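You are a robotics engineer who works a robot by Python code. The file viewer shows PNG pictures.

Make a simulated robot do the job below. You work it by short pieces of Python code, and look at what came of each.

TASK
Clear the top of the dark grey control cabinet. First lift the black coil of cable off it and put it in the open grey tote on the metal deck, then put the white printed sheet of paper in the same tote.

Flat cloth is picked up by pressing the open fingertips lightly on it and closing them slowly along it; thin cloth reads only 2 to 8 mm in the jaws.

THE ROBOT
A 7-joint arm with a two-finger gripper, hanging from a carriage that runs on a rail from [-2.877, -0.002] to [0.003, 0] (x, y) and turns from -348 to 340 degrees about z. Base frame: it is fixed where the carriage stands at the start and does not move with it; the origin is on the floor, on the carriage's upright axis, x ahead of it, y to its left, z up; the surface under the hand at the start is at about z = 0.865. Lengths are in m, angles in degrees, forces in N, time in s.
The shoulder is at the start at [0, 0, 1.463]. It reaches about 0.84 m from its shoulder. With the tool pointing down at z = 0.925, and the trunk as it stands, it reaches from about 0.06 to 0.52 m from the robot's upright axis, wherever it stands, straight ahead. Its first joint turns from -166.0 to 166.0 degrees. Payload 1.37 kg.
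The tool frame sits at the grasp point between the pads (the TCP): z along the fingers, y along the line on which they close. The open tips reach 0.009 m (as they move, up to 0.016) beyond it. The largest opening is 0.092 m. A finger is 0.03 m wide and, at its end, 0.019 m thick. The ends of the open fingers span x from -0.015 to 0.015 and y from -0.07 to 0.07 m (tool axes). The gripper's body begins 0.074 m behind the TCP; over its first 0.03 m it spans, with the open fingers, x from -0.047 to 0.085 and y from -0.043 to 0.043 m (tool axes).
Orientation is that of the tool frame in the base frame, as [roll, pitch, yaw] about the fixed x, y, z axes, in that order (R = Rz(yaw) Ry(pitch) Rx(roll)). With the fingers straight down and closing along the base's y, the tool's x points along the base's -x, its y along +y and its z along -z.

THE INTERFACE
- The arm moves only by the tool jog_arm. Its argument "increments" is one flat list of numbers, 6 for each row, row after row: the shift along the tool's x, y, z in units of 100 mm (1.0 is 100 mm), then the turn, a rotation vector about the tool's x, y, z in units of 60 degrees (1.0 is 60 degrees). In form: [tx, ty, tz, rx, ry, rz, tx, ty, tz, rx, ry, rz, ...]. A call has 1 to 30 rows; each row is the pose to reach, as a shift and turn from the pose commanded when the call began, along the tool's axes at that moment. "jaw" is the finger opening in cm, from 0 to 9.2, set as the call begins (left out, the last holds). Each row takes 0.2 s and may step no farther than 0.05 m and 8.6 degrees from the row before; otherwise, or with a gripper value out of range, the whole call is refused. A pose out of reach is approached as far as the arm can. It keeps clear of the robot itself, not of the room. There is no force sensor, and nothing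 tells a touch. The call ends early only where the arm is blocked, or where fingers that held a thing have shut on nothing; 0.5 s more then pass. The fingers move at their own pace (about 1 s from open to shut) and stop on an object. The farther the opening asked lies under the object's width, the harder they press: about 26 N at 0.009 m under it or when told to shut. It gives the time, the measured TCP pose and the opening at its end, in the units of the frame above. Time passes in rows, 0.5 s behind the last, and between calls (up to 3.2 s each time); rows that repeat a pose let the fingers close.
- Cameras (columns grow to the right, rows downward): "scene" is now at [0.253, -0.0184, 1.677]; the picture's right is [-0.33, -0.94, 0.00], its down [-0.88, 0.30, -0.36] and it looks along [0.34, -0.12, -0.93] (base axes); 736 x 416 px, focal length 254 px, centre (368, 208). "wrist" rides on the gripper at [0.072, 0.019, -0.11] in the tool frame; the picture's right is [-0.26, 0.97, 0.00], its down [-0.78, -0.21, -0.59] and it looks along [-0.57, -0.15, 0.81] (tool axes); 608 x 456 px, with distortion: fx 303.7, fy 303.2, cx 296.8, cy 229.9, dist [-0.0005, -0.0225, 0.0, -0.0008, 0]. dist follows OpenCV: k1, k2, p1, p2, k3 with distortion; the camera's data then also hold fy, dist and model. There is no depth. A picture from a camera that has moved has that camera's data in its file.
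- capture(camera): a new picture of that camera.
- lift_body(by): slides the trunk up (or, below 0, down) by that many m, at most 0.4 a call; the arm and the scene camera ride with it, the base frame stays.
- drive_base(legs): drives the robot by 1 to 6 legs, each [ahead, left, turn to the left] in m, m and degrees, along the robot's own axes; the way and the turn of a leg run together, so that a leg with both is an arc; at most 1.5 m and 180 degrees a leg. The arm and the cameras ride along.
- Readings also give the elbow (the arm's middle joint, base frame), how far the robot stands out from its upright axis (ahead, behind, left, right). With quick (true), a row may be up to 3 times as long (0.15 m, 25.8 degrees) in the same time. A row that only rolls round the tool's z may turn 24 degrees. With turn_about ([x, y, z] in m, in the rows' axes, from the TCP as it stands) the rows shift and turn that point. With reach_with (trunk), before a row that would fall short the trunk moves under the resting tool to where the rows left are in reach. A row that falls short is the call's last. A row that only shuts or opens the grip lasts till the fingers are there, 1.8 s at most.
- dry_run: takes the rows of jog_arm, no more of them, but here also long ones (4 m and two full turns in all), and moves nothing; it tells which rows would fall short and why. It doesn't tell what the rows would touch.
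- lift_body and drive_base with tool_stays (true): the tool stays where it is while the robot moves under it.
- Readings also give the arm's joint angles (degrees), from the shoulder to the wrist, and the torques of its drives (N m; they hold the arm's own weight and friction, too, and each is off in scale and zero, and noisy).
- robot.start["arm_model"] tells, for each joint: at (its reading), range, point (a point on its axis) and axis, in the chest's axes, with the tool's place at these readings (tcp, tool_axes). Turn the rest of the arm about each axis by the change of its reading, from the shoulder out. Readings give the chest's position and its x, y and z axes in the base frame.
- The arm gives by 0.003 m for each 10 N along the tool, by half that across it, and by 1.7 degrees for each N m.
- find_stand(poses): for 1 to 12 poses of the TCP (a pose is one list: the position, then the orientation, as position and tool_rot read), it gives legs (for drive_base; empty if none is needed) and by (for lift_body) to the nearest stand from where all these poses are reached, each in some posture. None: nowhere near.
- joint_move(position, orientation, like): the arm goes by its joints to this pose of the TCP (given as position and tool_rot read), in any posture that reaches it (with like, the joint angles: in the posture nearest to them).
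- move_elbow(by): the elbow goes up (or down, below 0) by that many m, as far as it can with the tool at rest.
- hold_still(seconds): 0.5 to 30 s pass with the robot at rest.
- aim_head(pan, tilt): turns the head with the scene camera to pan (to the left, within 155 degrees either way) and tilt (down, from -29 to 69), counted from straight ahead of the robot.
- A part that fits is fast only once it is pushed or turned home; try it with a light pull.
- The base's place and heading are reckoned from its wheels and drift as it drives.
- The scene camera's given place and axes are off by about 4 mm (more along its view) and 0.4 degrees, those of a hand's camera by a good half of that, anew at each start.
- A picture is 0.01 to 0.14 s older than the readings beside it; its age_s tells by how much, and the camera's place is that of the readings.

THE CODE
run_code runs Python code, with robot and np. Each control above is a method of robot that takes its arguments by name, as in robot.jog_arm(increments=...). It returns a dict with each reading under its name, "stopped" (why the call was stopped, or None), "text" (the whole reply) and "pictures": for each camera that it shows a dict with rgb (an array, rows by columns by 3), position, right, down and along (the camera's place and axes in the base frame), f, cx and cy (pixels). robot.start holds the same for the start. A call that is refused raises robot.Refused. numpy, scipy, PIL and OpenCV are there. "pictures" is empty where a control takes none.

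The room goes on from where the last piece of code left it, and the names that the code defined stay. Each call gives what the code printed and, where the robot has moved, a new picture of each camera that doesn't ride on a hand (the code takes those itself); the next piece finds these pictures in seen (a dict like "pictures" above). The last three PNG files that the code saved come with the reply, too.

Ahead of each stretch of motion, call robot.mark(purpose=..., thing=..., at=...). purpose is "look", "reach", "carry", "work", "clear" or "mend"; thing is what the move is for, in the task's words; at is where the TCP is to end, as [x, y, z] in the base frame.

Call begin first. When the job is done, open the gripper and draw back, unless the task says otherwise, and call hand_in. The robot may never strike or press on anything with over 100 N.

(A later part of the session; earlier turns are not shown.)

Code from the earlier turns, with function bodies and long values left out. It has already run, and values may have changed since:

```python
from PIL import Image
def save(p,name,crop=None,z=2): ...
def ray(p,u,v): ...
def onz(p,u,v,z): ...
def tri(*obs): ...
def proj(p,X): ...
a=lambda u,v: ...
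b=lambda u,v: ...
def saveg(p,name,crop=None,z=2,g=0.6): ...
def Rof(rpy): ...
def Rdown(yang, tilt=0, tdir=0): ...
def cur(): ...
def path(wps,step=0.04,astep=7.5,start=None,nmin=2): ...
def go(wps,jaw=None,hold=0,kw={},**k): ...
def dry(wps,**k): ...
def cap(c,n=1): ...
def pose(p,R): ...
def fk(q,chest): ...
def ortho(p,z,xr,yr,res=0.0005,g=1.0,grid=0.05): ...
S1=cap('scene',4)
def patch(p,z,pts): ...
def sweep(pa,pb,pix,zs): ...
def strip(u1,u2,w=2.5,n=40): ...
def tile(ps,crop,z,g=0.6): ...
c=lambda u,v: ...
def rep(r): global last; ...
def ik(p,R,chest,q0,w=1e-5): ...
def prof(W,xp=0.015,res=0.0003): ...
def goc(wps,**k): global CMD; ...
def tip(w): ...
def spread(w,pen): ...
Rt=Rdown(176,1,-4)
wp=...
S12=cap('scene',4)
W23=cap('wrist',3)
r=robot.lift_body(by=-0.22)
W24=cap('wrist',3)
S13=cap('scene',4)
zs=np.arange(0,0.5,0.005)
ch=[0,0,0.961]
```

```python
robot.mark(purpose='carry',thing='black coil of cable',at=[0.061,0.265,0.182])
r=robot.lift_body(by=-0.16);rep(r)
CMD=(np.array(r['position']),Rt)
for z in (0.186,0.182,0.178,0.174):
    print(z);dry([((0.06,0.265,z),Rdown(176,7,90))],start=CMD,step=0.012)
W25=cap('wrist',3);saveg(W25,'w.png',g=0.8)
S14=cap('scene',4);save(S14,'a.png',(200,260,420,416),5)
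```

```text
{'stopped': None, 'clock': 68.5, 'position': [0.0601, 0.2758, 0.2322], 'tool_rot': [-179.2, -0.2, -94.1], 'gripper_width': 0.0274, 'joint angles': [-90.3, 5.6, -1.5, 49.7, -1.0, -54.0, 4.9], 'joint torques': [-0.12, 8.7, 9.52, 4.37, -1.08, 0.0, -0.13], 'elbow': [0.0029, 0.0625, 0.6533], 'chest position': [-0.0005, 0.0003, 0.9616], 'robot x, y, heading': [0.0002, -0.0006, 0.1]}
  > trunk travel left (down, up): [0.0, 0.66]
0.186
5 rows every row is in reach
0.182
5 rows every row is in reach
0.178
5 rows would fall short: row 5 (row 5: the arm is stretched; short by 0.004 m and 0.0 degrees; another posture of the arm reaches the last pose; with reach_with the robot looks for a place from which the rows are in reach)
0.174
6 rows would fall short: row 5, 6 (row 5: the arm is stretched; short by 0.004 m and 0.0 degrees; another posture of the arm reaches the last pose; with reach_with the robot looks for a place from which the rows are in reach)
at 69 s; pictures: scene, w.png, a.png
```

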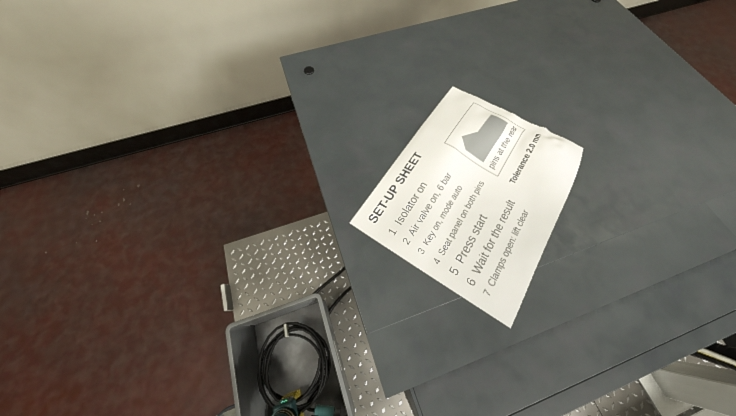

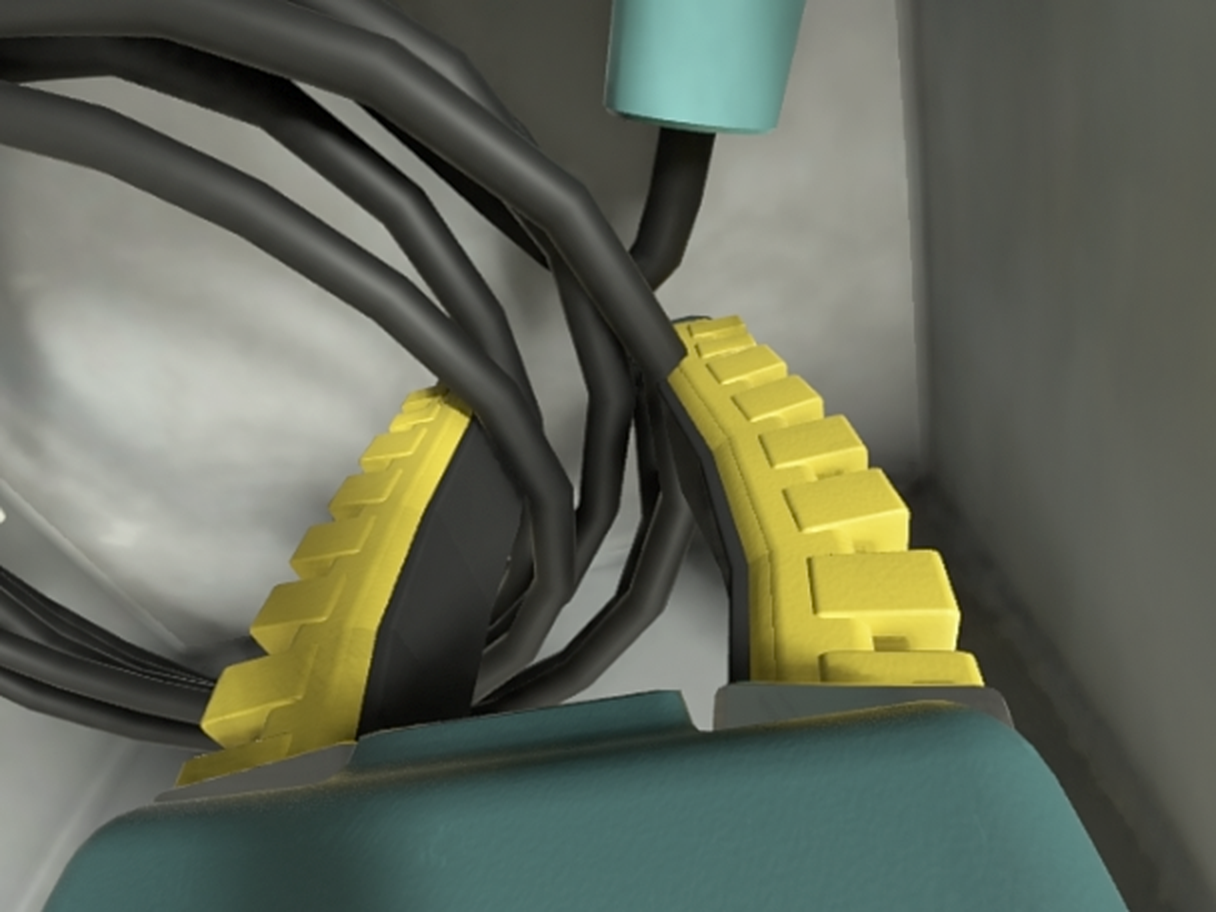

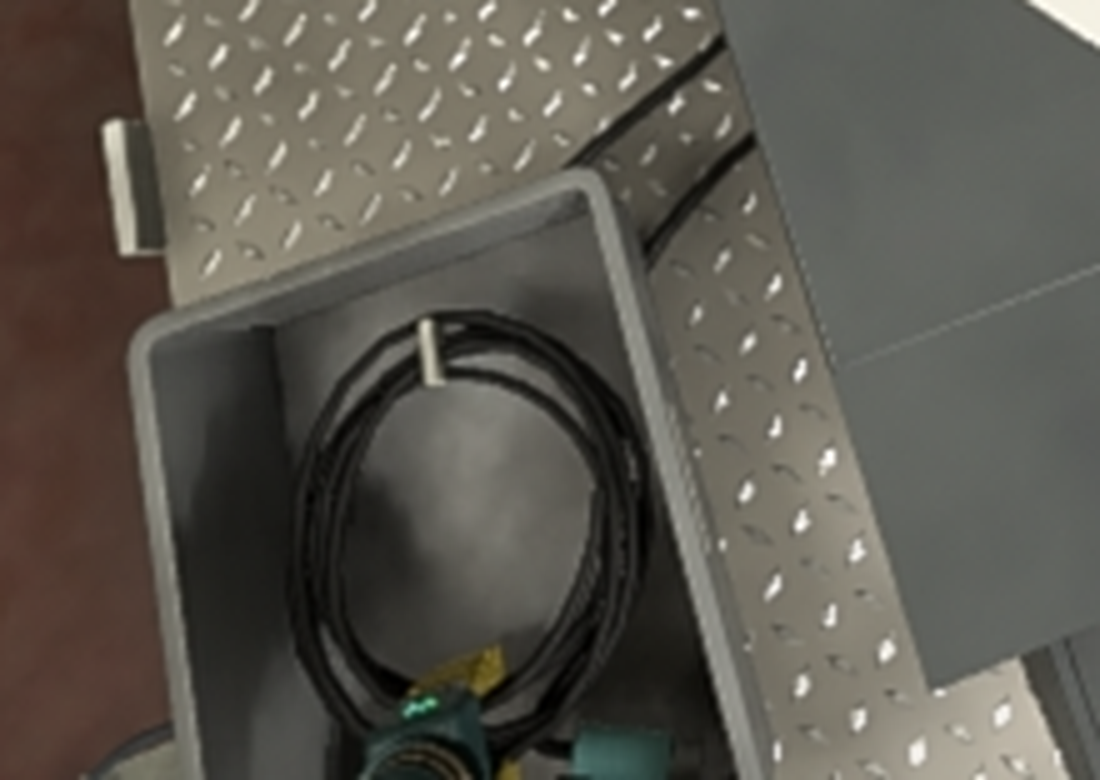

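```python
print('floor NL',tri((W24,*b(818,322)),(W25,*b(925,475))))
wp=[((0.06,0.266,0.182),Rdown(176,8,105))]
dry(wp,start=CMD,step=0.011)
r=goc(wp,step=0.011)
W26=cap('wrist',2)
robot.mark(purpose='clear',thing='black coil of cable',at=[0.06,0.266,0.56])
r=robot.jog_arm(increments=[0]*6,jaw=5.8);rep(r)
W27=cap('wrist',2);tile([W26,W27],(0,0,608,456),1,0.75).save('t.png')
S15=cap('scene',5)
Image.fromarray(ortho(S15,0.868,(0.13,0.6),(-0.45,0.02),res=0.0005,g=1.5)).save('o.png')
```

```text
floor NL (array([-0.0392,  0.3935,  0.1429]), [0.0, 0.0])
5 rows every row is in reach
{'stopped': None, 'clock': 70.3, 'position': [0.0611, 0.265, 0.1815], 'tool_rot': [177.9, 7.1, -93.9], 'gripper_width': 0.0251, 'joint angles': [-88.2, 20.3, -11.5, 24.4, 4.0, -26.1, -1.5], 'joint torques': [0.32, 7.41, 7.14, 1.94, -0.07, 0.28, -0.01], 'elbow': [0.0025, 0.1119, 0.664], 'chest position': [-0.0006, 0.0005, 0.9621], 'robot x, y, heading': [0.0002, -0.0006, 0.1]}
  > joints allow a turn about the tool's z of: [170.0, -170.0]
  > trunk travel left (down, up): [-0.001, 0.659]
{'stopped': None, 'clock': 71.2, 'position': [0.0612, 0.2651, 0.1816], 'tool_rot': [177.9, 7.1, -94.0], 'gripper_width': 0.0582, 'joint angles': [-88.3, 20.3, -11.4, 24.4, 4.0, -26.1, -1.4], 'joint torques': [-0.05, 8.16, 6.87, 1.64, -0.12, 0.27, -0.1], 'elbow': [0.0025, 0.1127, 0.6648], 'chest position': [-0.0004, 0.0002, 0.962], 'robot x, y, heading': [0.0002, -0.0006, 0.1]}
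  > joints allow a turn about the tool's z of: [170.0, -170.0]
  > trunk travel left (down, up): [-0.001, 0.659]
at 71 s; pictures: scene, t.png, o.png
```

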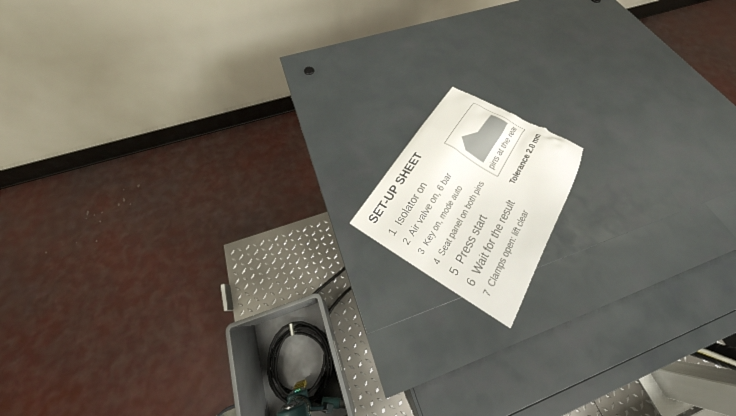

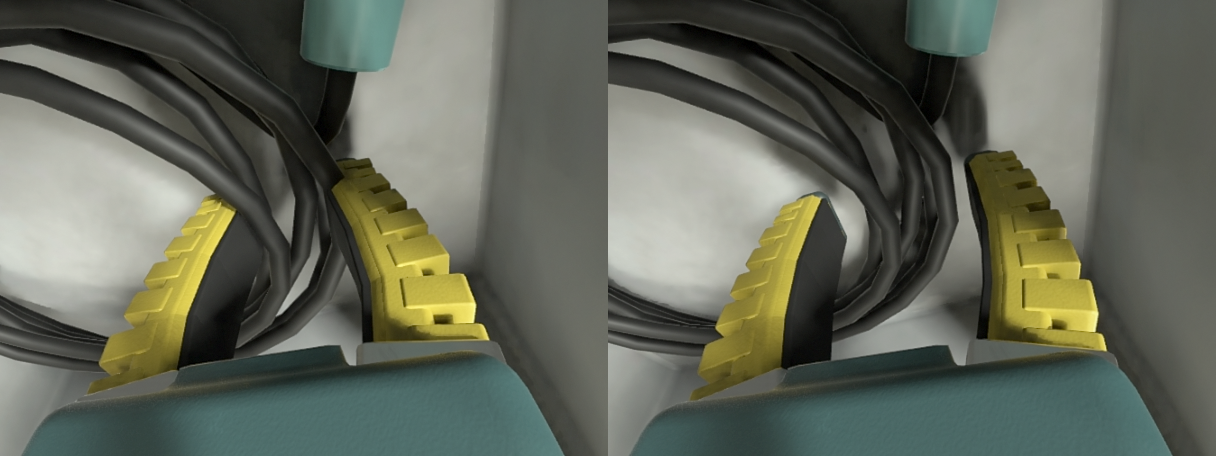

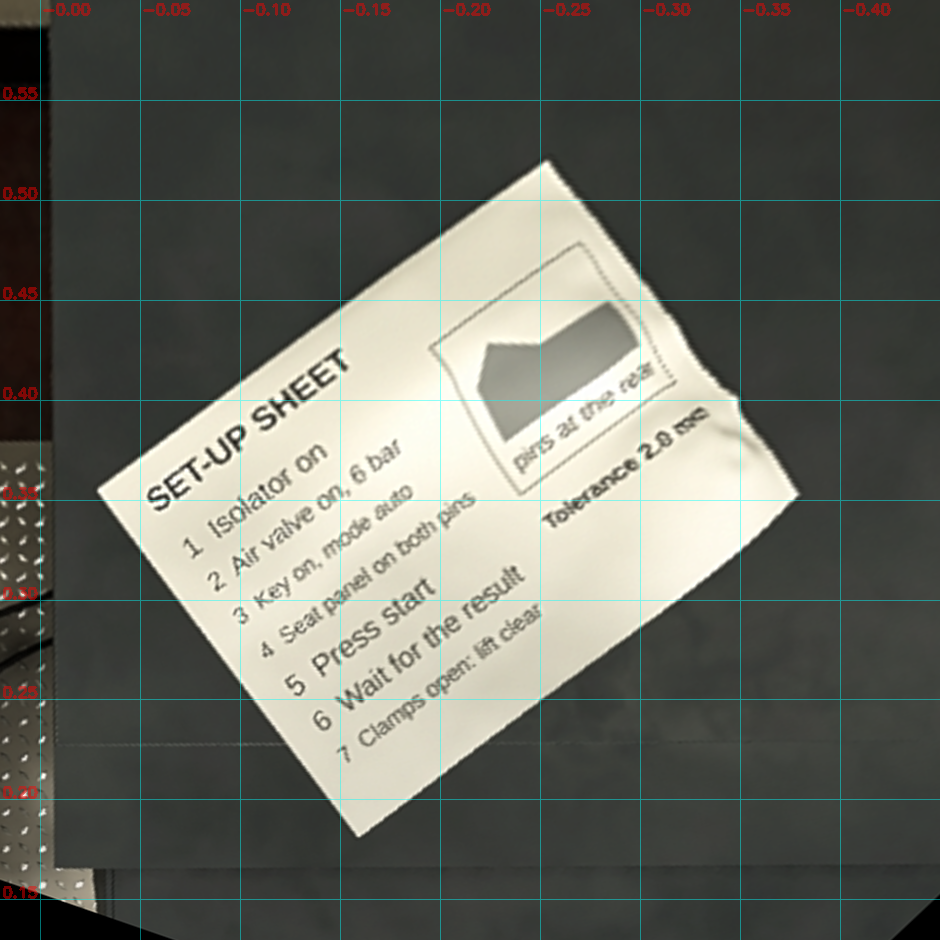

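```python
r=robot.lift_body(by=0.40);rep(r)
CMD=cur()
W28=cap('wrist',2);saveg(W28,'w.png',g=0.8)
Rp=Rdown(127)
wp=[((0.13,0.265,0.72),Rdown(170,3,105)),((0.29,0.20,0.88),Rdown(155)),((0.385,0.06,0.945),Rdown(142)),((0.37,-0.13,0.945),Rdown(131)),((0.352,-0.208,0.915),Rp)]
dry(wp,start=CMD)
```

```text
{'stopped': None, 'clock': 76.5, 'position': [0.0612, 0.2652, 0.5815], 'tool_rot': [177.9, 7.1, -94.0], 'gripper_width': 0.0582, 'joint angles': [-88.4, 20.3, -11.4, 24.3, 4.0, -26.0, -1.3], 'joint torques': [-0.5, 8.08, 7.13, 1.96, -0.2, 0.12, -0.08], 'elbow': [0.0002, 0.1114, 1.0673], 'chest position': [-0.0002, 0.0002, 1.3632], 'robot x, y, heading': [0.0002, -0.0006, 0.1]}
  > trunk travel left (down, up): [-0.401, 0.259]
22 rows every row is in reach
at 76 s; pictures: scene, w.png
```

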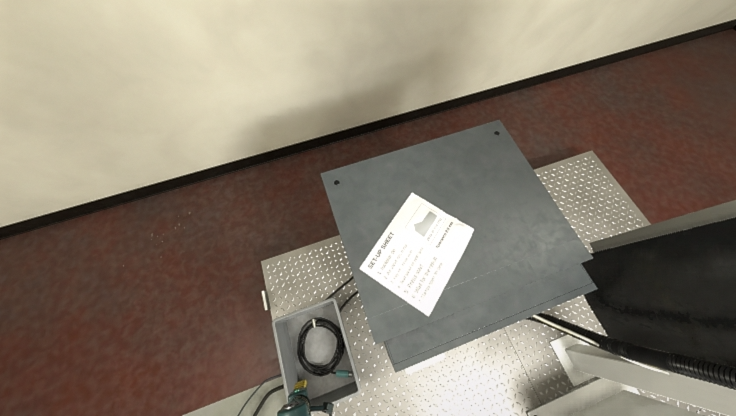

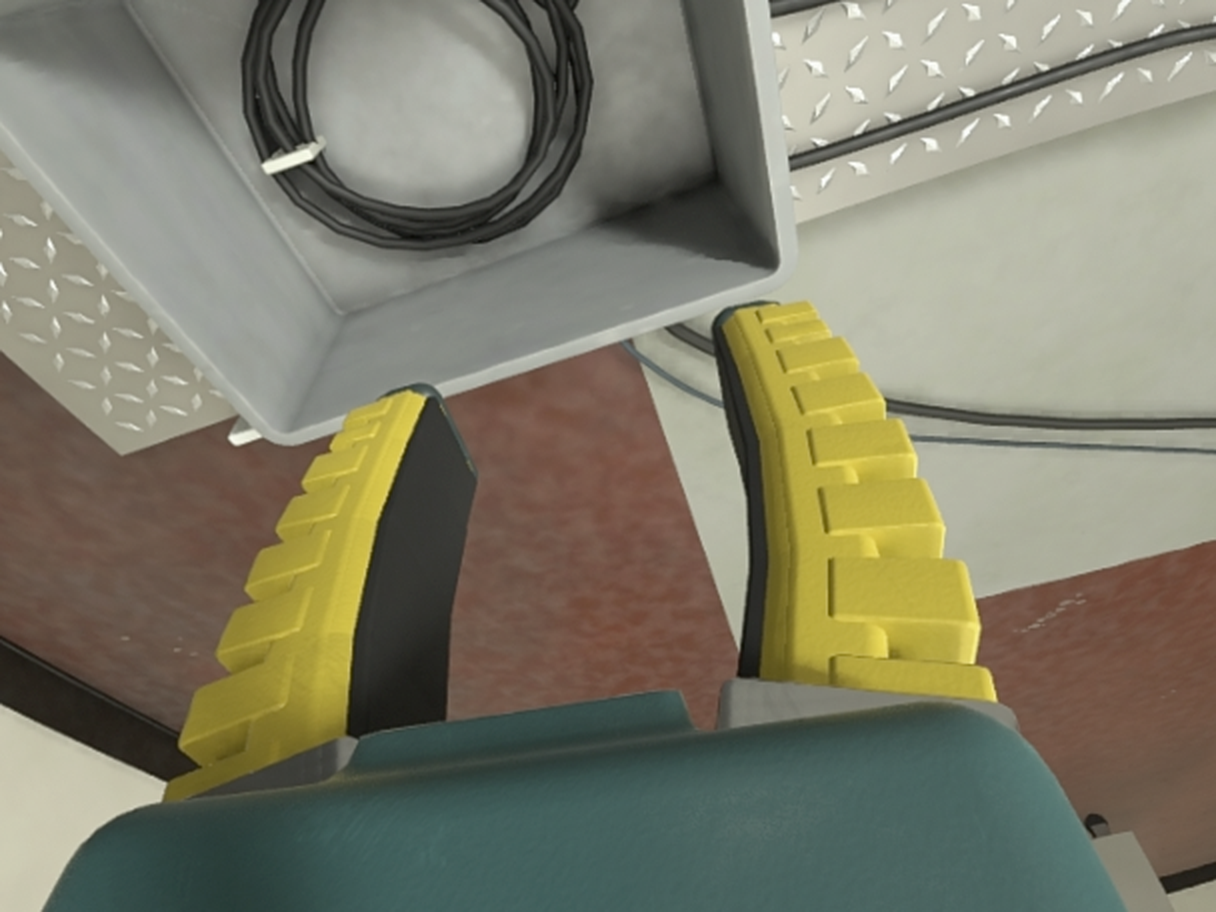

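```python
robot.mark(purpose='reach',thing='white printed sheet of paper',at=[0.352,-0.208,0.879])
wp=[((0.13,0.265,0.72),Rdown(170,3,105)),((0.29,0.20,0.88),Rdown(155)),((0.385,0.06,0.945),Rdown(142)),((0.37,-0.13,0.945),Rdown(131)),((0.353,-0.204,0.915),Rp),((0.352,-0.208,0.891),Rp)]
r=goc(wp,jaw=7.5,hold=1)
W29=cap('wrist',2);saveg(W29,'w.png',g=1.0)
```

```text
{'stopped': None, 'clock': 81.4, 'position': [0.3525, -0.208, 0.8901], 'tool_rot': [179.9, 0.0, -143.0], 'gripper_width': 0.0762, 'joint angles': [22.0, 2.6, 26.3, 73.3, 0.1, -102.3, -59.0], 'joint torques': [-0.6, 10.9, 12.87, 5.74, -0.62, 0.13, -0.05], 'elbow': [0.1076, -0.0433, 1.0885], 'chest position': [-0.0002, 0.0, 1.3631], 'robot x, y, heading': [0.0002, -0.0006, 0.1]}
  > joints allow a turn about the tool's z of: [230.0, -110.0]
  > trunk travel left (down, up): [-0.401, 0.259]
at 81 s; pictures: scene, w.png
```

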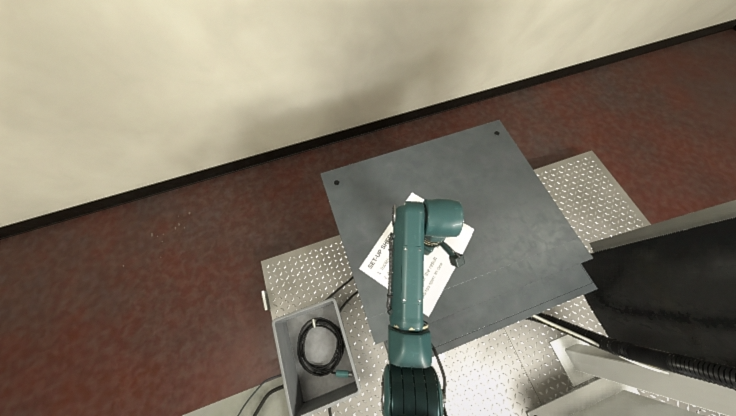

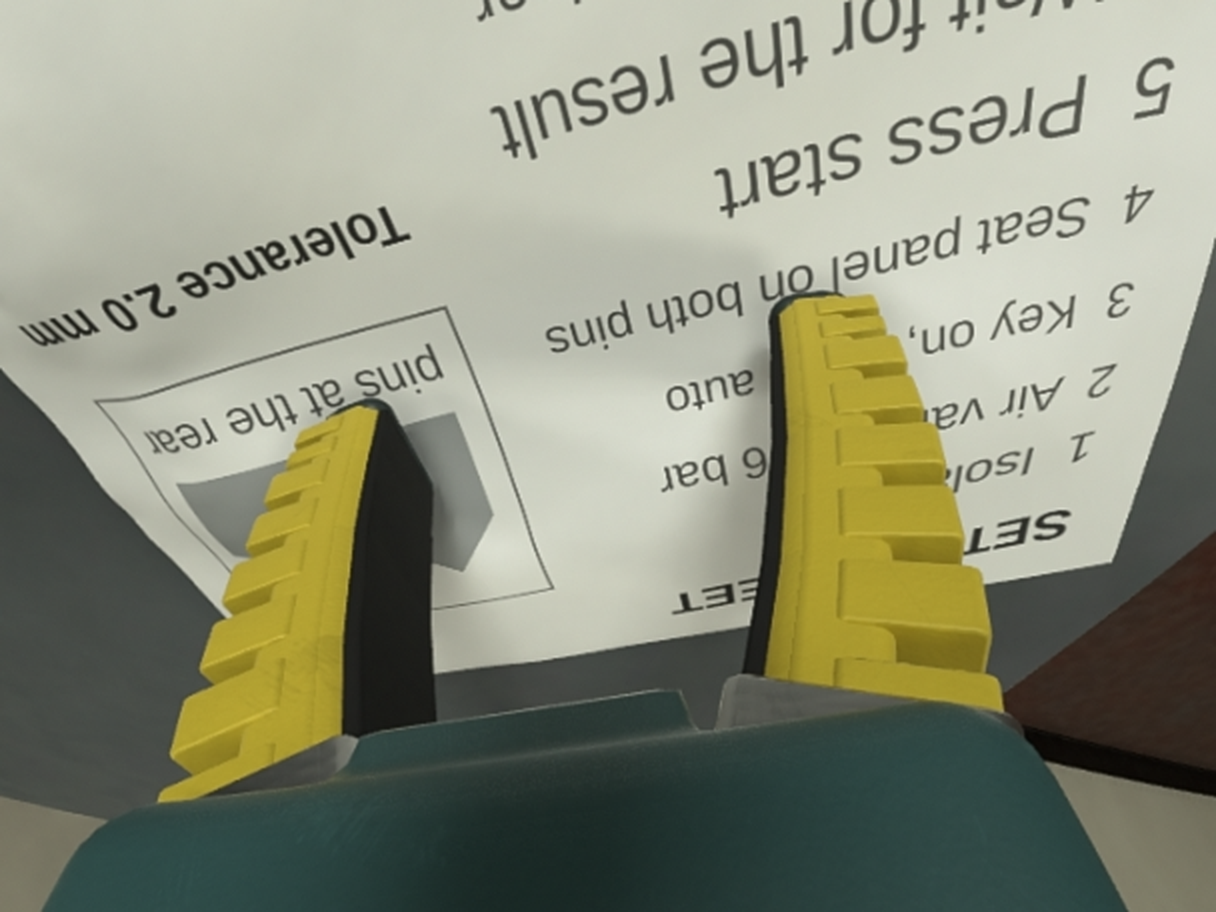

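```python
r=goc([((0.352,-0.208,0.8795),Rp)],step=0.005)
Ws=[cap('wrist')]
for w,z in ((6.0,0.8805),(4.5,0.8808),(3.0,0.8803)):
    if r['stopped']: break
    r=goc([((0.352,-0.208,z),Rp)],nmin=1,jaw=w);Ws.append(cap('wrist'))
tile([Ws[0],Ws[-1]],(0,0,608,456),1,1.0).save('t.png')
```

```text
{'stopped': None, 'clock': 83.3, 'position': [0.3517, -0.2072, 0.8803], 'tool_rot': [180.0, 0.0, -143.0], 'gripper_width': 0.0755, 'joint angles': [22.0, 2.7, 25.3, 72.3, 0.0, -100.3, -59.0], 'joint torques': [-0.28, 10.58, 12.96, 5.56, -0.59, 0.07, -0.08], 'elbow': [0.1029, -0.039, 1.0858], 'chest position': [-0.0002, 0.0, 1.3631], 'robot x, y, heading': [0.0002, -0.0006, 0.1]}
  > joints allow a turn about the tool's z of: [230.0, -110.0]
  > trunk travel left (down, up): [-0.401, 0.259]
{'stopped': None, 'clock': 84.3, 'position': [0.3528, -0.2081, 0.8813], 'tool_rot': [180.0, 0.0, -143.0], 'gripper_width': 0.0604, 'joint angles': [22.0, 2.7, 25.5, 72.4, 0.0, -100.5, -59.1], 'joint torques': [0.0, 10.44, 12.0, 4.78, -0.48, 0.07, -0.08], 'elbow': [0.1024, -0.044, 1.0878], 'chest position': [-0.0001, 0.0, 1.3632], 'robot x, y, heading': [0.0002, -0.0006, 0.1]}
  > joints allow a turn about the tool's z of: [230.0, -110.0]
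  > trunk travel left (down, up): [-0.401, 0.259]
{'stopped': None, 'clock': 85.5, 'position': [0.3524, -0.2081, 0.8818], 'tool_rot': [-179.9, 0.1, -143.0], 'gripper_width': 0.0461, 'joint angles': [22.1, 2.4, 25.6, 72.7, 0.0, -100.5, -59.1], 'joint torques': [-0.35, 10.15, 11.77, 4.58, -0.49, -0.07, -0.1], 'elbow': [0.1035, -0.0413, 1.0811], 'chest position': [-0.0, 0.0, 1.3631], 'robot x, y, heading': [0.0002, -0.0006, 0.1]}
  > joints allow a turn about the tool's z of: [230.0, -110.0]
  > trunk travel left (down, up): [-0.401, 0.259]
{'stopped': None, 'clock': 86.3, 'position': [0.3529, -0.2084, 0.8814], 'tool_rot': [-179.8, 0.1, -143.0], 'gripper_width': 0.0297, 'joint angles': [22.1, 2.5, 25.5, 72.6, 0.0, -100.4, -59.1], 'joint torques': [-0.2, 10.6, 12.05, 4.71, -0.47, 0.04, -0.09], 'elbow': [0.1027, -0.0423, 1.0867], 'chest position': [-0.0001, 0.0, 1.3631], 'robot x, y, heading': [0.0002, -0.0006, 0.1]}
  > joints allow a turn about the tool's z of: [230.0, -110.0]
  > trunk travel left (down, up): [-0.401, 0.259]
at 86 s; pictures: scene, t.png
```

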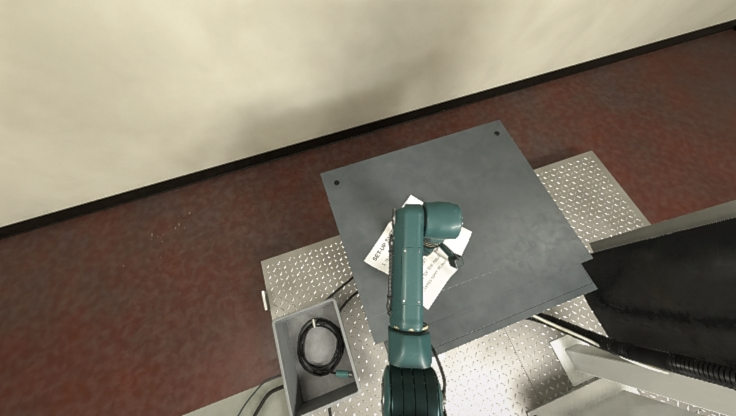

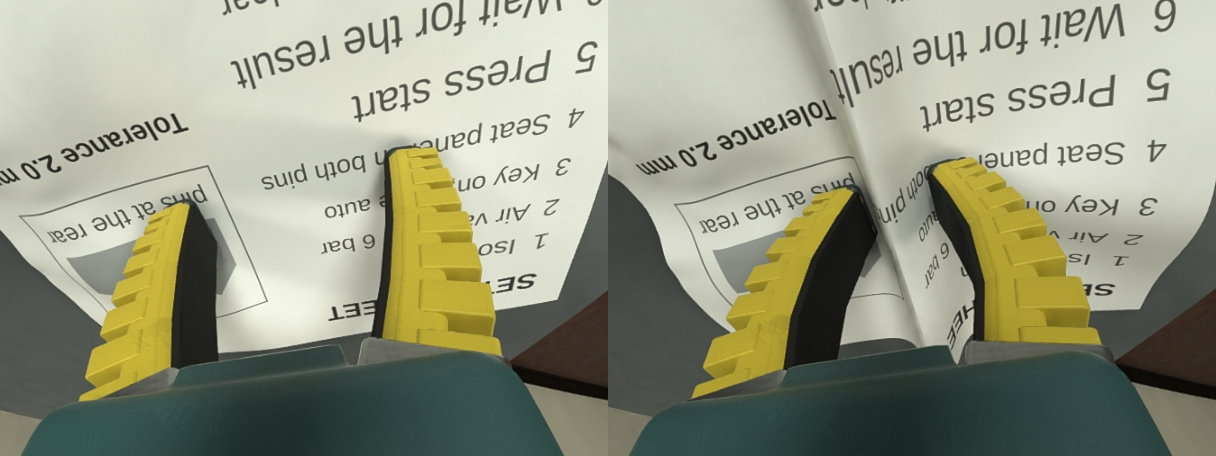

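```python
r=goc([((0.352,-0.208,0.8793),Rp)],nmin=1,jaw=1.5)
r=robot.jog_arm(increments=[0]*6,jaw=0);rep(r)
W30=cap('wrist')
robot.mark(purpose='carry',thing='white printed sheet of paper',at=[0.145,0.258,0.24])
wp=[((0.356,-0.208,0.93),Rp),((0.405,-0.205,1.0),Rdown(130,3,-25))]
dry(wp,start=CMD,step=0.02)
r=goc(wp,step=0.02)
W31=cap('wrist',2);tile([W30,W31],(0,0,608,456),1,1.0).save('t.png')
S16=cap('scene',4);save(S16,'a.png',(300,130,560,350),4)
```

```text
{'stopped': None, 'clock': 87.5, 'position': [0.3532, -0.2098, 0.8801], 'tool_rot': [-179.8, 0.1, -143.0], 'gripper_width': 0.0165, 'joint angles': [22.1, 2.7, 25.4, 72.3, 0.0, -100.2, -59.1], 'joint torques': [-0.36, 9.97, 12.19, 5.09, -0.45, 0.04, -0.09], 'elbow': [0.1023, -0.0433, 1.0887], 'chest position': [-0.0001, 0.0, 1.3631], 'robot x, y, heading': [0.0002, -0.0006, 0.1]}
  > joints allow a turn about the tool's z of: [230.0, -110.0]
  > trunk travel left (down, up): [-0.401, 0.259]
{'stopped': None, 'clock': 92.7, 'position': [0.352, -0.2082, 0.8805], 'tool_rot': [-179.8, 0.1, -143.0], 'gripper_width': 0.0063, 'joint angles': [22.1, 2.6, 25.3, 72.3, 0.0, -100.0, -59.1], 'joint torques': [-0.35, 10.91, 12.55, 5.31, -0.53, 0.1, -0.09], 'elbow': [0.104, -0.0406, 1.0854], 'chest position': [-0.0001, 0.0, 1.3631], 'robot x, y, heading': [0.0002, -0.0006, 0.1]}
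  > joints allow a turn about the tool's z of: [230.0, -110.0]
  > trunk travel left (down, up): [-0.401, 0.259]
8 rows every row is in reach
{'stopped': None, 'clock': 94.7, 'position': [0.4048, -0.2053, 1.0001], 'tool_rot': [-177.4, 1.4, -139.8], 'gripper_width': 0.0063, 'joint angles': [19.2, 11.1, 33.3, 73.3, -0.2, -114.8, -59.4], 'joint torques': [-0.33, 12.83, 13.44, 4.96, -0.5, 0.2, -0.12], 'elbow': [0.1543, -0.0565, 1.118], 'chest position': [-0.0006, 0.0, 1.3587], 'robot x, y, heading': [0.0002, -0.0006, 0.1]}
  > joints allow a turn about the tool's z of: [230.0, -110.0]
  > trunk travel left (down, up): [-0.401, 0.259]
at 95 s; pictures: scene, t.png, a.png
```

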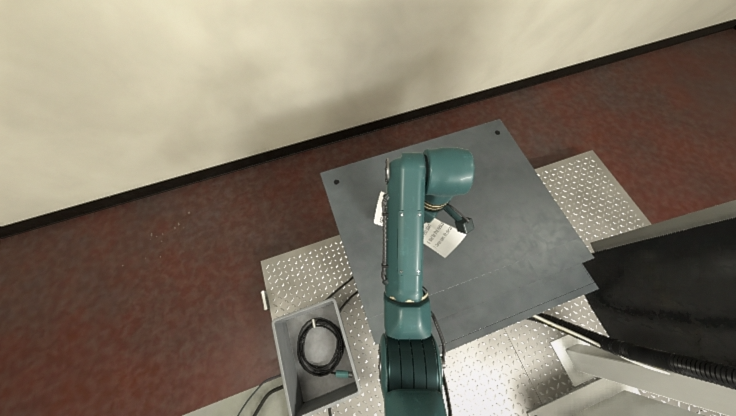

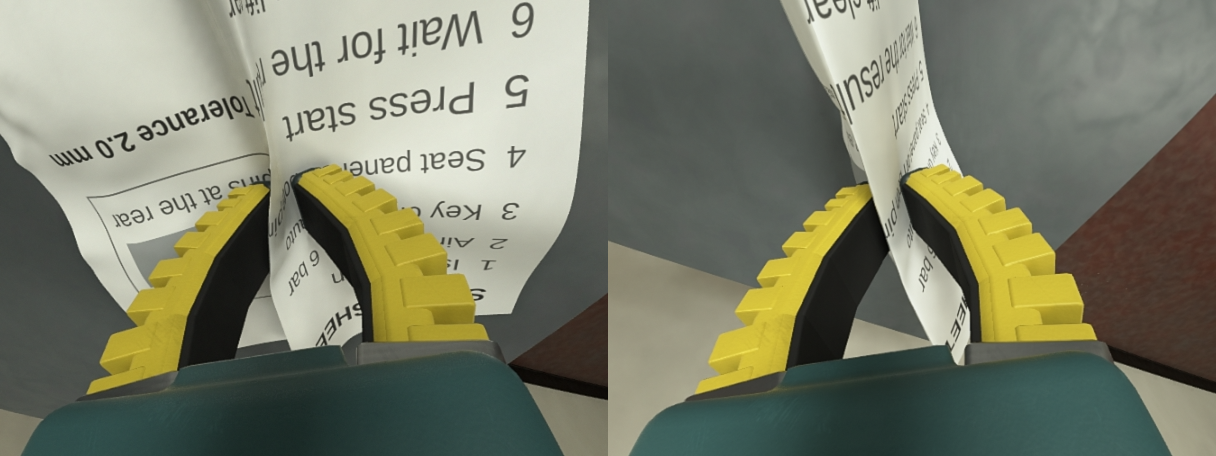

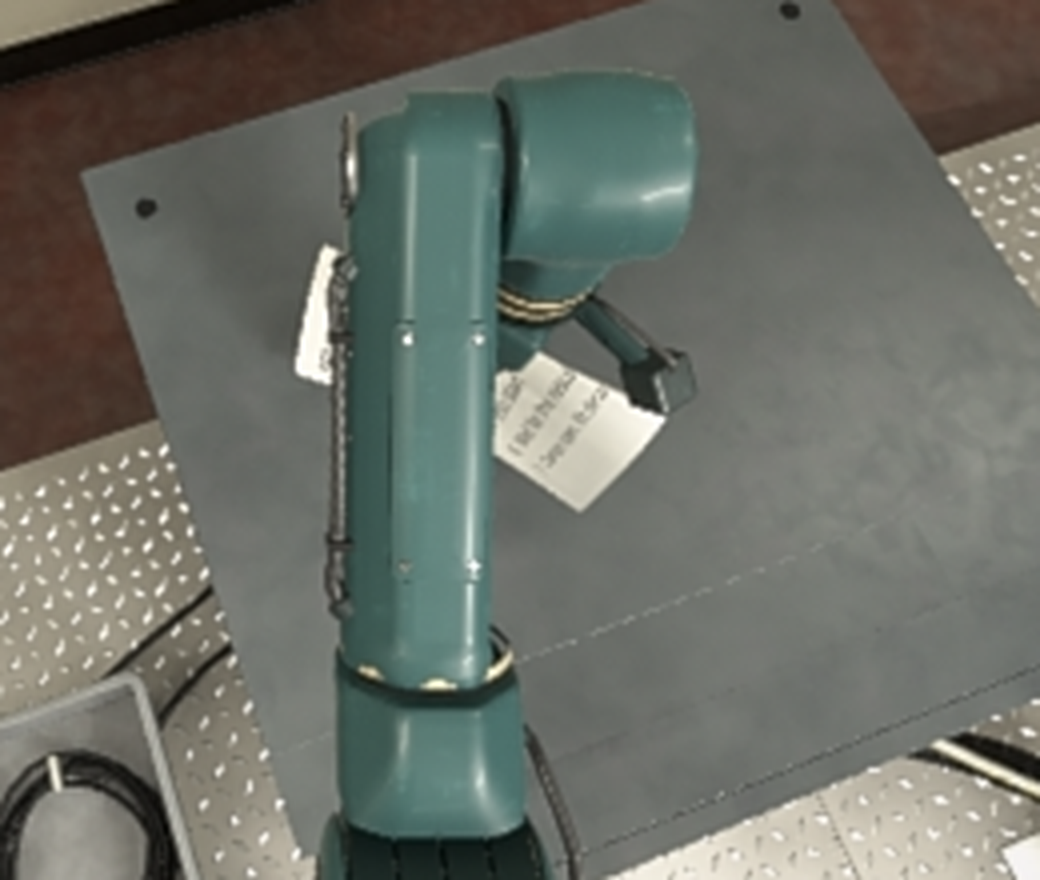

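```python
robot.mark(purpose='carry',thing='white printed sheet of paper',at=[0.095,0.257,0.215])
Rq=Rdown(180)
wp=[((0.45,-0.06,1.015),Rdown(141,6,-8)),((0.42,0.12,1.005),Rdown(155,6,16)),((0.31,0.24,0.91),Rdown(170,2,35)),((0.215,0.257,0.78),Rq),((0.20,0.257,0.715),Rq)]
dry(wp,start=CMD,step=0.035)
r=goc(wp,step=0.035)
W32=cap('wrist',2);saveg(W32,'w.png',g=0.9)
S17=cap('scene',4);save(S17,'a.png',(200,240,420,416),5)
```

```text
22 rows every row is in reach
{'stopped': None, 'clock': 100.0, 'position': [0.1999, 0.2546, 0.7145], 'tool_rot': [-179.9, 0.1, -89.8], 'gripper_width': 0.0063, 'joint angles': [-62.8, -4.8, 14.8, 63.1, 0.1, -73.0, -27.5], 'joint torques': [0.06, 7.48, 10.7, 5.04, -0.5, 0.04, -0.11], 'elbow': [0.0234, 0.0425, 1.0565], 'chest position': [-0.0007, 0.0, 1.3588], 'robot x, y, heading': [0.0002, -0.0006, 0.1]}
  > joints allow a turn about the tool's z of: [200.0, -140.0]
  > trunk travel left (down, up): [-0.401, 0.259]
at 100 s; pictures: scene, w.png, a.png
```

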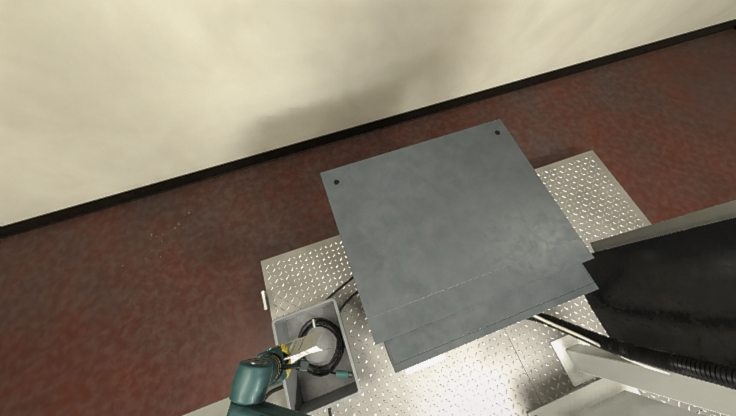

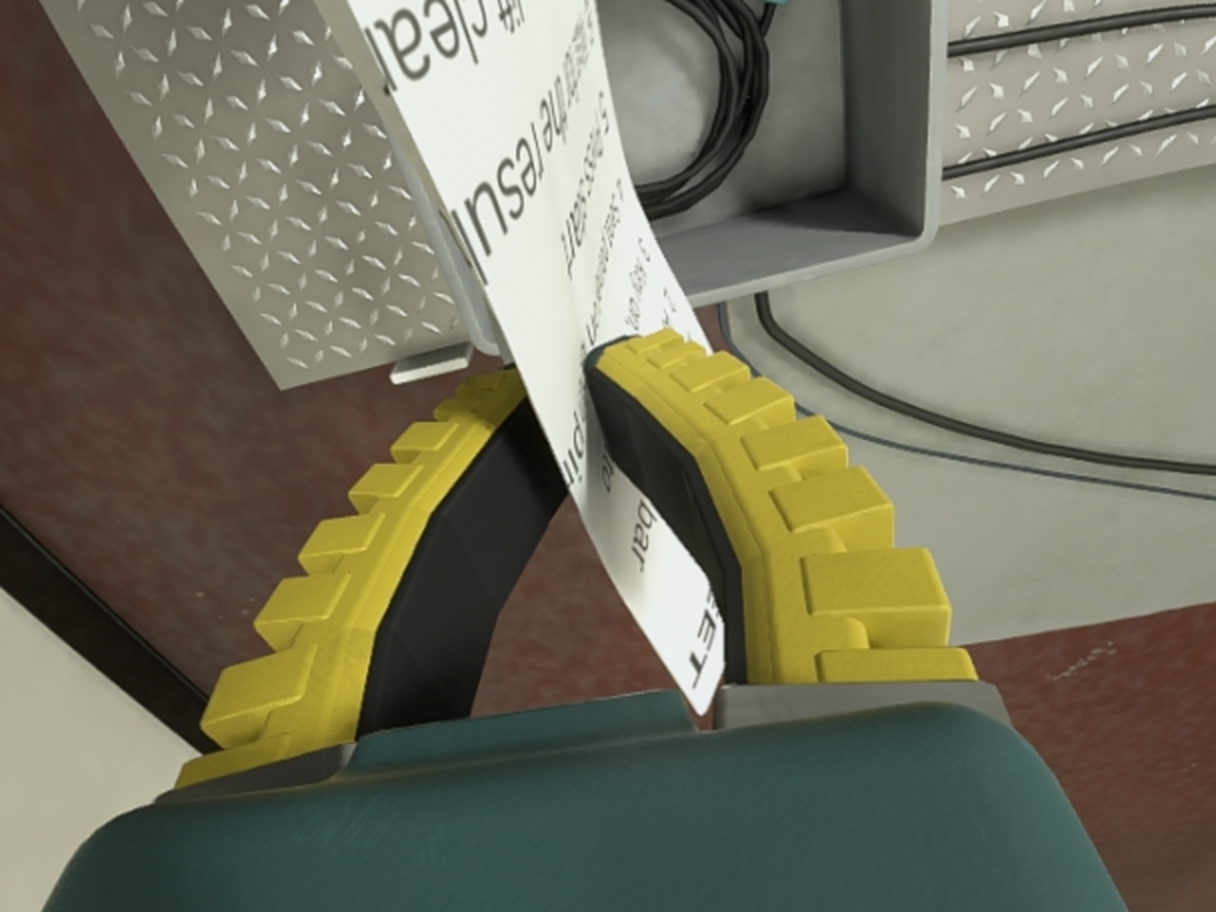

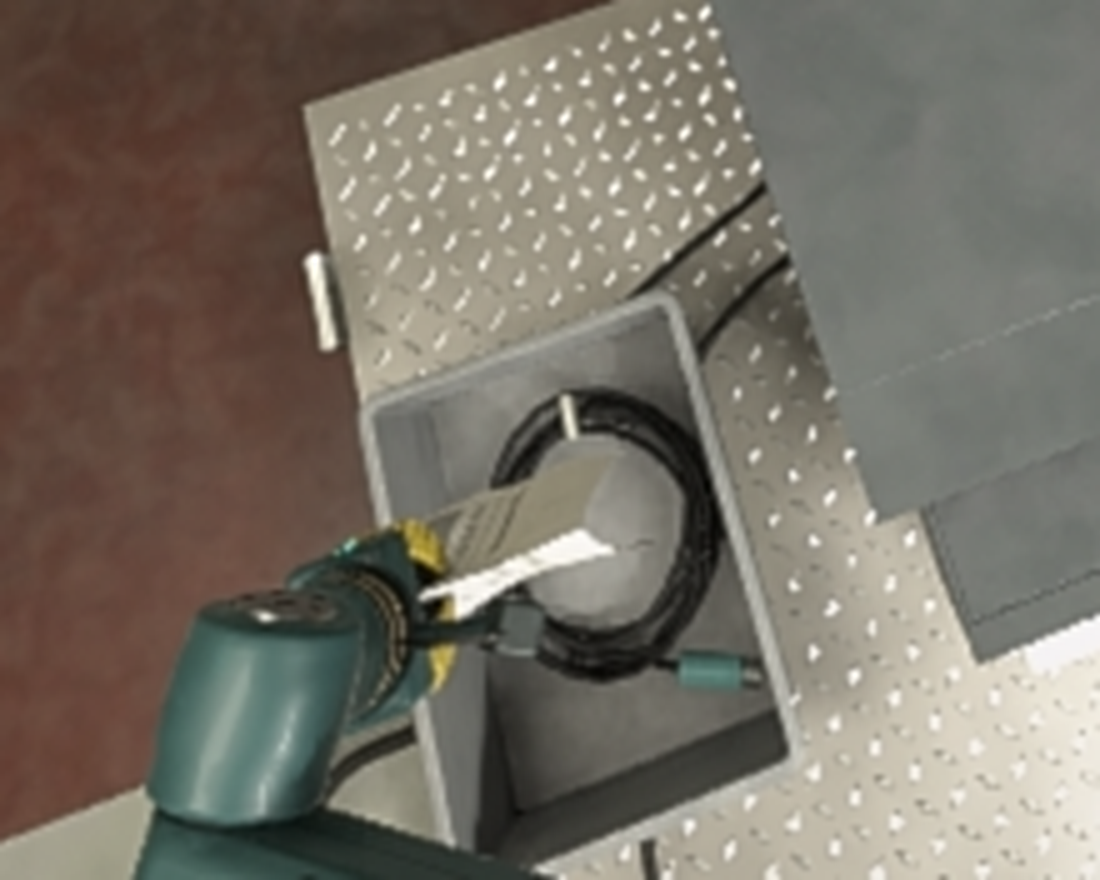

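```python
e=lambda u,v:(200+u/5-.5,240+v/5-.5)
for n,uv,zs in [('fold near',(585,530),(0.69,0.71,0.73)),('corner A',(655,545),(0.57,0.59,0.61)),('corner B',(620,458),(0.57,0.59,0.61))]:
    print(n,[onz(S17,*e(*uv),z) for z in zs])
print('fold far',[onz(W32,*b(702,715),z) for z in (0.69,0.71,0.72,0.73)])
S17=cap('scene',10);saveg(S17,'a.png',(255,315,345,385),12,g=1.0)
```

```text
fold near [array([0.1995, 0.1681, 0.69  ]), array([0.2007, 0.1639, 0.71  ]), array([0.2019, 0.1596, 0.73  ])]
corner A [array([0.1673, 0.1497, 0.57  ]), array([0.169 , 0.1463, 0.59  ]), array([0.1707, 0.143 , 0.61  ])]
corner B [array([0.2281, 0.1581, 0.57  ]), array([0.2286, 0.1546, 0.59  ]), array([0.2291, 0.1511, 0.61  ])]
fold far [array([0.1979, 0.4137, 0.69  ]), array([0.1954, 0.3798, 0.71  ]), array([0.1942, 0.3629, 0.72  ]), array([0.193, 0.346, 0.73 ])]
at 100 s; pictures: a.png
```

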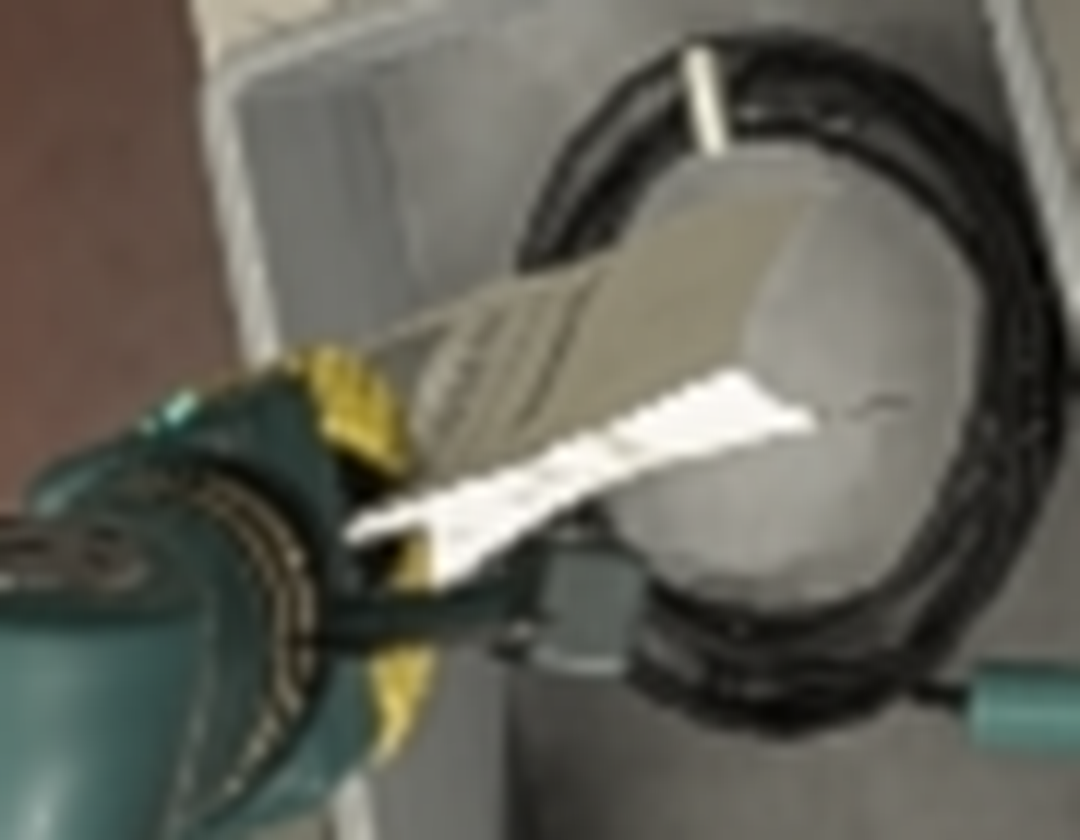

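```python
r=robot.lift_body(by=-0.40);rep(r)
CMD=cur()
W33=cap('wrist',2);saveg(W33,'w.png',g=0.9)
S18=cap('scene',4);save(S18,'a.png',(180,260,400,416),5)
```

```text
{'stopped': None, 'clock': 105.5, 'position': [0.2001, 0.2558, 0.3166], 'tool_rot': [-179.9, 0.1, -89.8], 'gripper_width': 0.0063, 'joint angles': [-62.7, -3.4, 12.4, 64.0, 0.2, -72.8, -27.6], 'joint torques': [-0.26, 8.34, 9.95, 4.41, -0.56, 0.14, -0.12], 'elbow': [0.0236, 0.0435, 0.6582], 'chest position': [-0.0007, 0.0008, 0.9615], 'robot x, y, heading': [0.0002, -0.0006, 0.1]}
  > trunk travel left (down, up): [-0.001, 0.659]
at 106 s; pictures: scene, w.png, a.png
```

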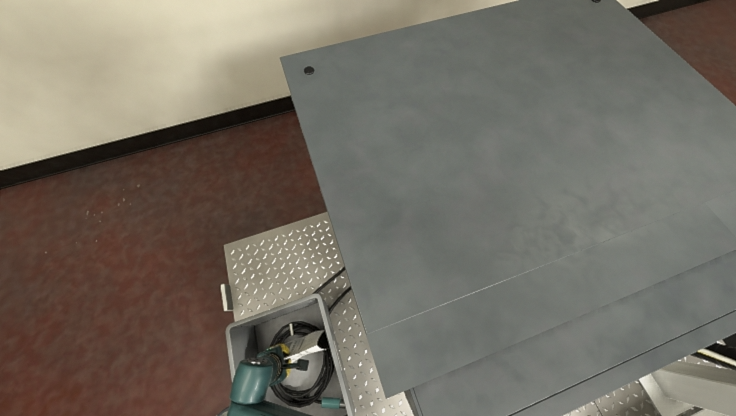

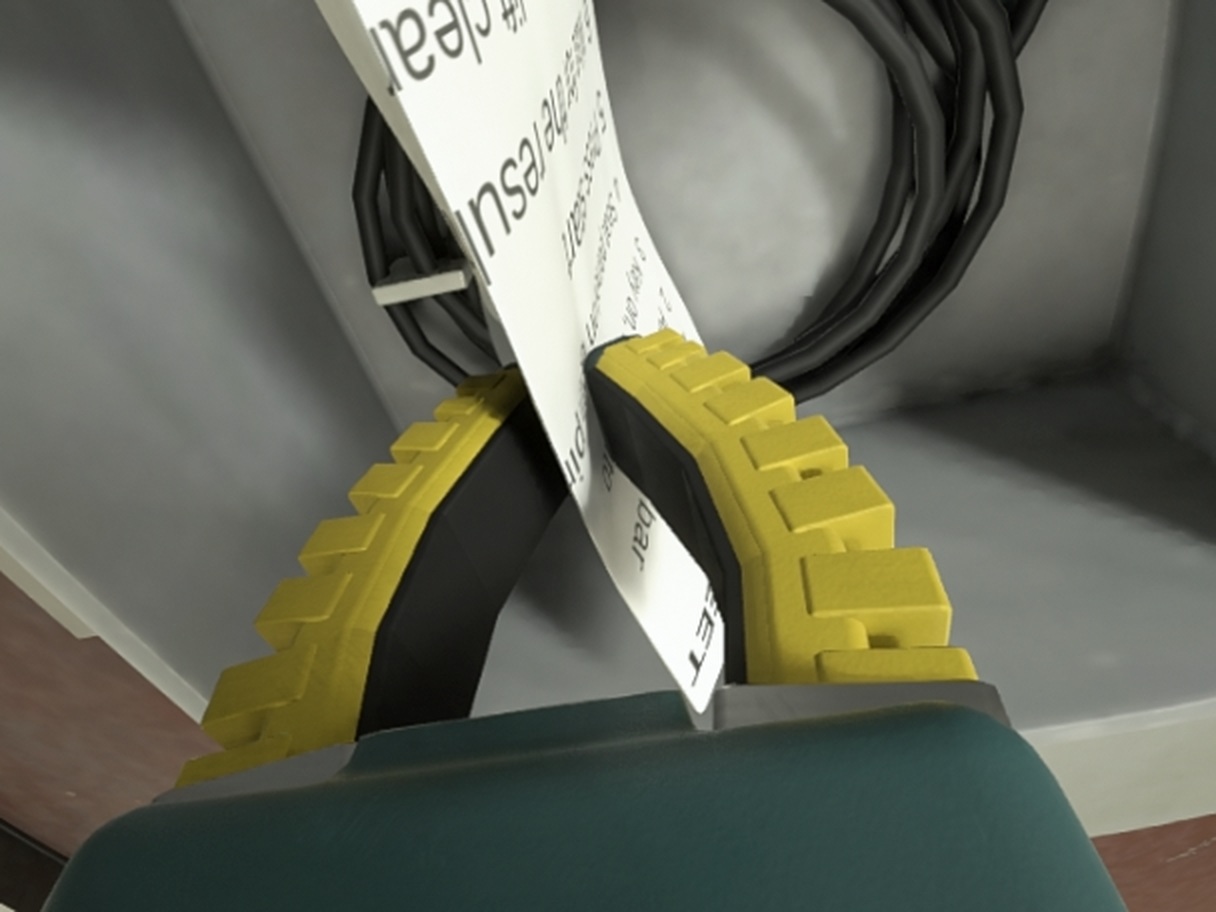

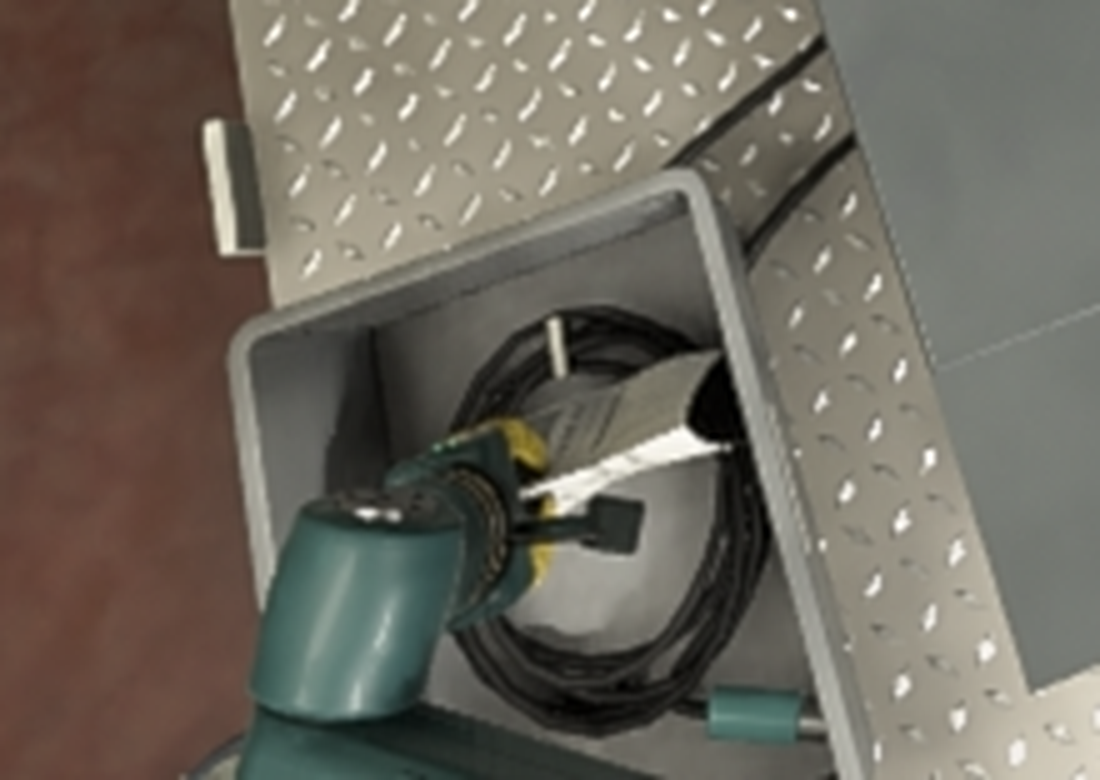

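```python
robot.mark(purpose='carry',thing='white printed sheet of paper',at=[0.115,0.256,0.222])
wp=[((0.193,0.256,0.292),Rq),((0.163,0.256,0.255),Rq),((0.115,0.256,0.222),Rq)]
dry(wp,start=CMD,step=0.015)
r=goc(wp,step=0.015)
W34=cap('wrist')
robot.mark(purpose='clear',thing='white printed sheet of paper',at=[0.115,0.256,0.52])
r=robot.jog_arm(increments=[0]*6,jaw=7.5);rep(r)
W35=cap('wrist');tile([W34,W35],(0,0,608,456),1,1.0).save('t.png')
S19=cap('scene',4);save(S19,'a.png',(180,260,400,416),5)
```

```text
9 rows every row is in reach
{'stopped': None, 'clock': 108.0, 'position': [0.1138, 0.2548, 0.2219], 'tool_rot': [179.9, 0.0, -90.2], 'gripper_width': 0.0063, 'joint angles': [-78.4, 6.4, 0.1, 44.0, 0.0, -50.6, -11.5], 'joint torques': [0.0, 7.02, 8.5, 3.35, -0.26, -0.05, -0.14], 'elbow': [0.0149, 0.0715, 0.6564], 'chest position': [-0.0006, 0.0009, 0.9615], 'robot x, y, heading': [0.0002, -0.0006, 0.1]}
  > joints allow a turn about the tool's z of: [180.0, -160.0]
  > trunk travel left (down, up): [-0.001, 0.659]
{'stopped': None, 'clock': 109.0, 'position': [0.1134, 0.2543, 0.2219], 'tool_rot': [180.0, 0.1, -90.2], 'gripper_width': 0.0747, 'joint angles': [-78.4, 6.3, 0.1, 44.1, 0.1, -50.6, -11.6], 'joint torques': [-0.27, 7.35, 8.43, 3.07, -0.37, 0.08, -0.07], 'elbow': [0.0157, 0.0673, 0.6541], 'chest position': [-0.0007, 0.0008, 0.9615], 'robot x, y, heading': [0.0002, -0.0006, 0.1]}
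  > joints allow a turn about the tool's z of: [180.0, -160.0]
  > trunk travel left (down, up): [-0.001, 0.659]
at 109 s; pictures: scene, t.png, a.png
```

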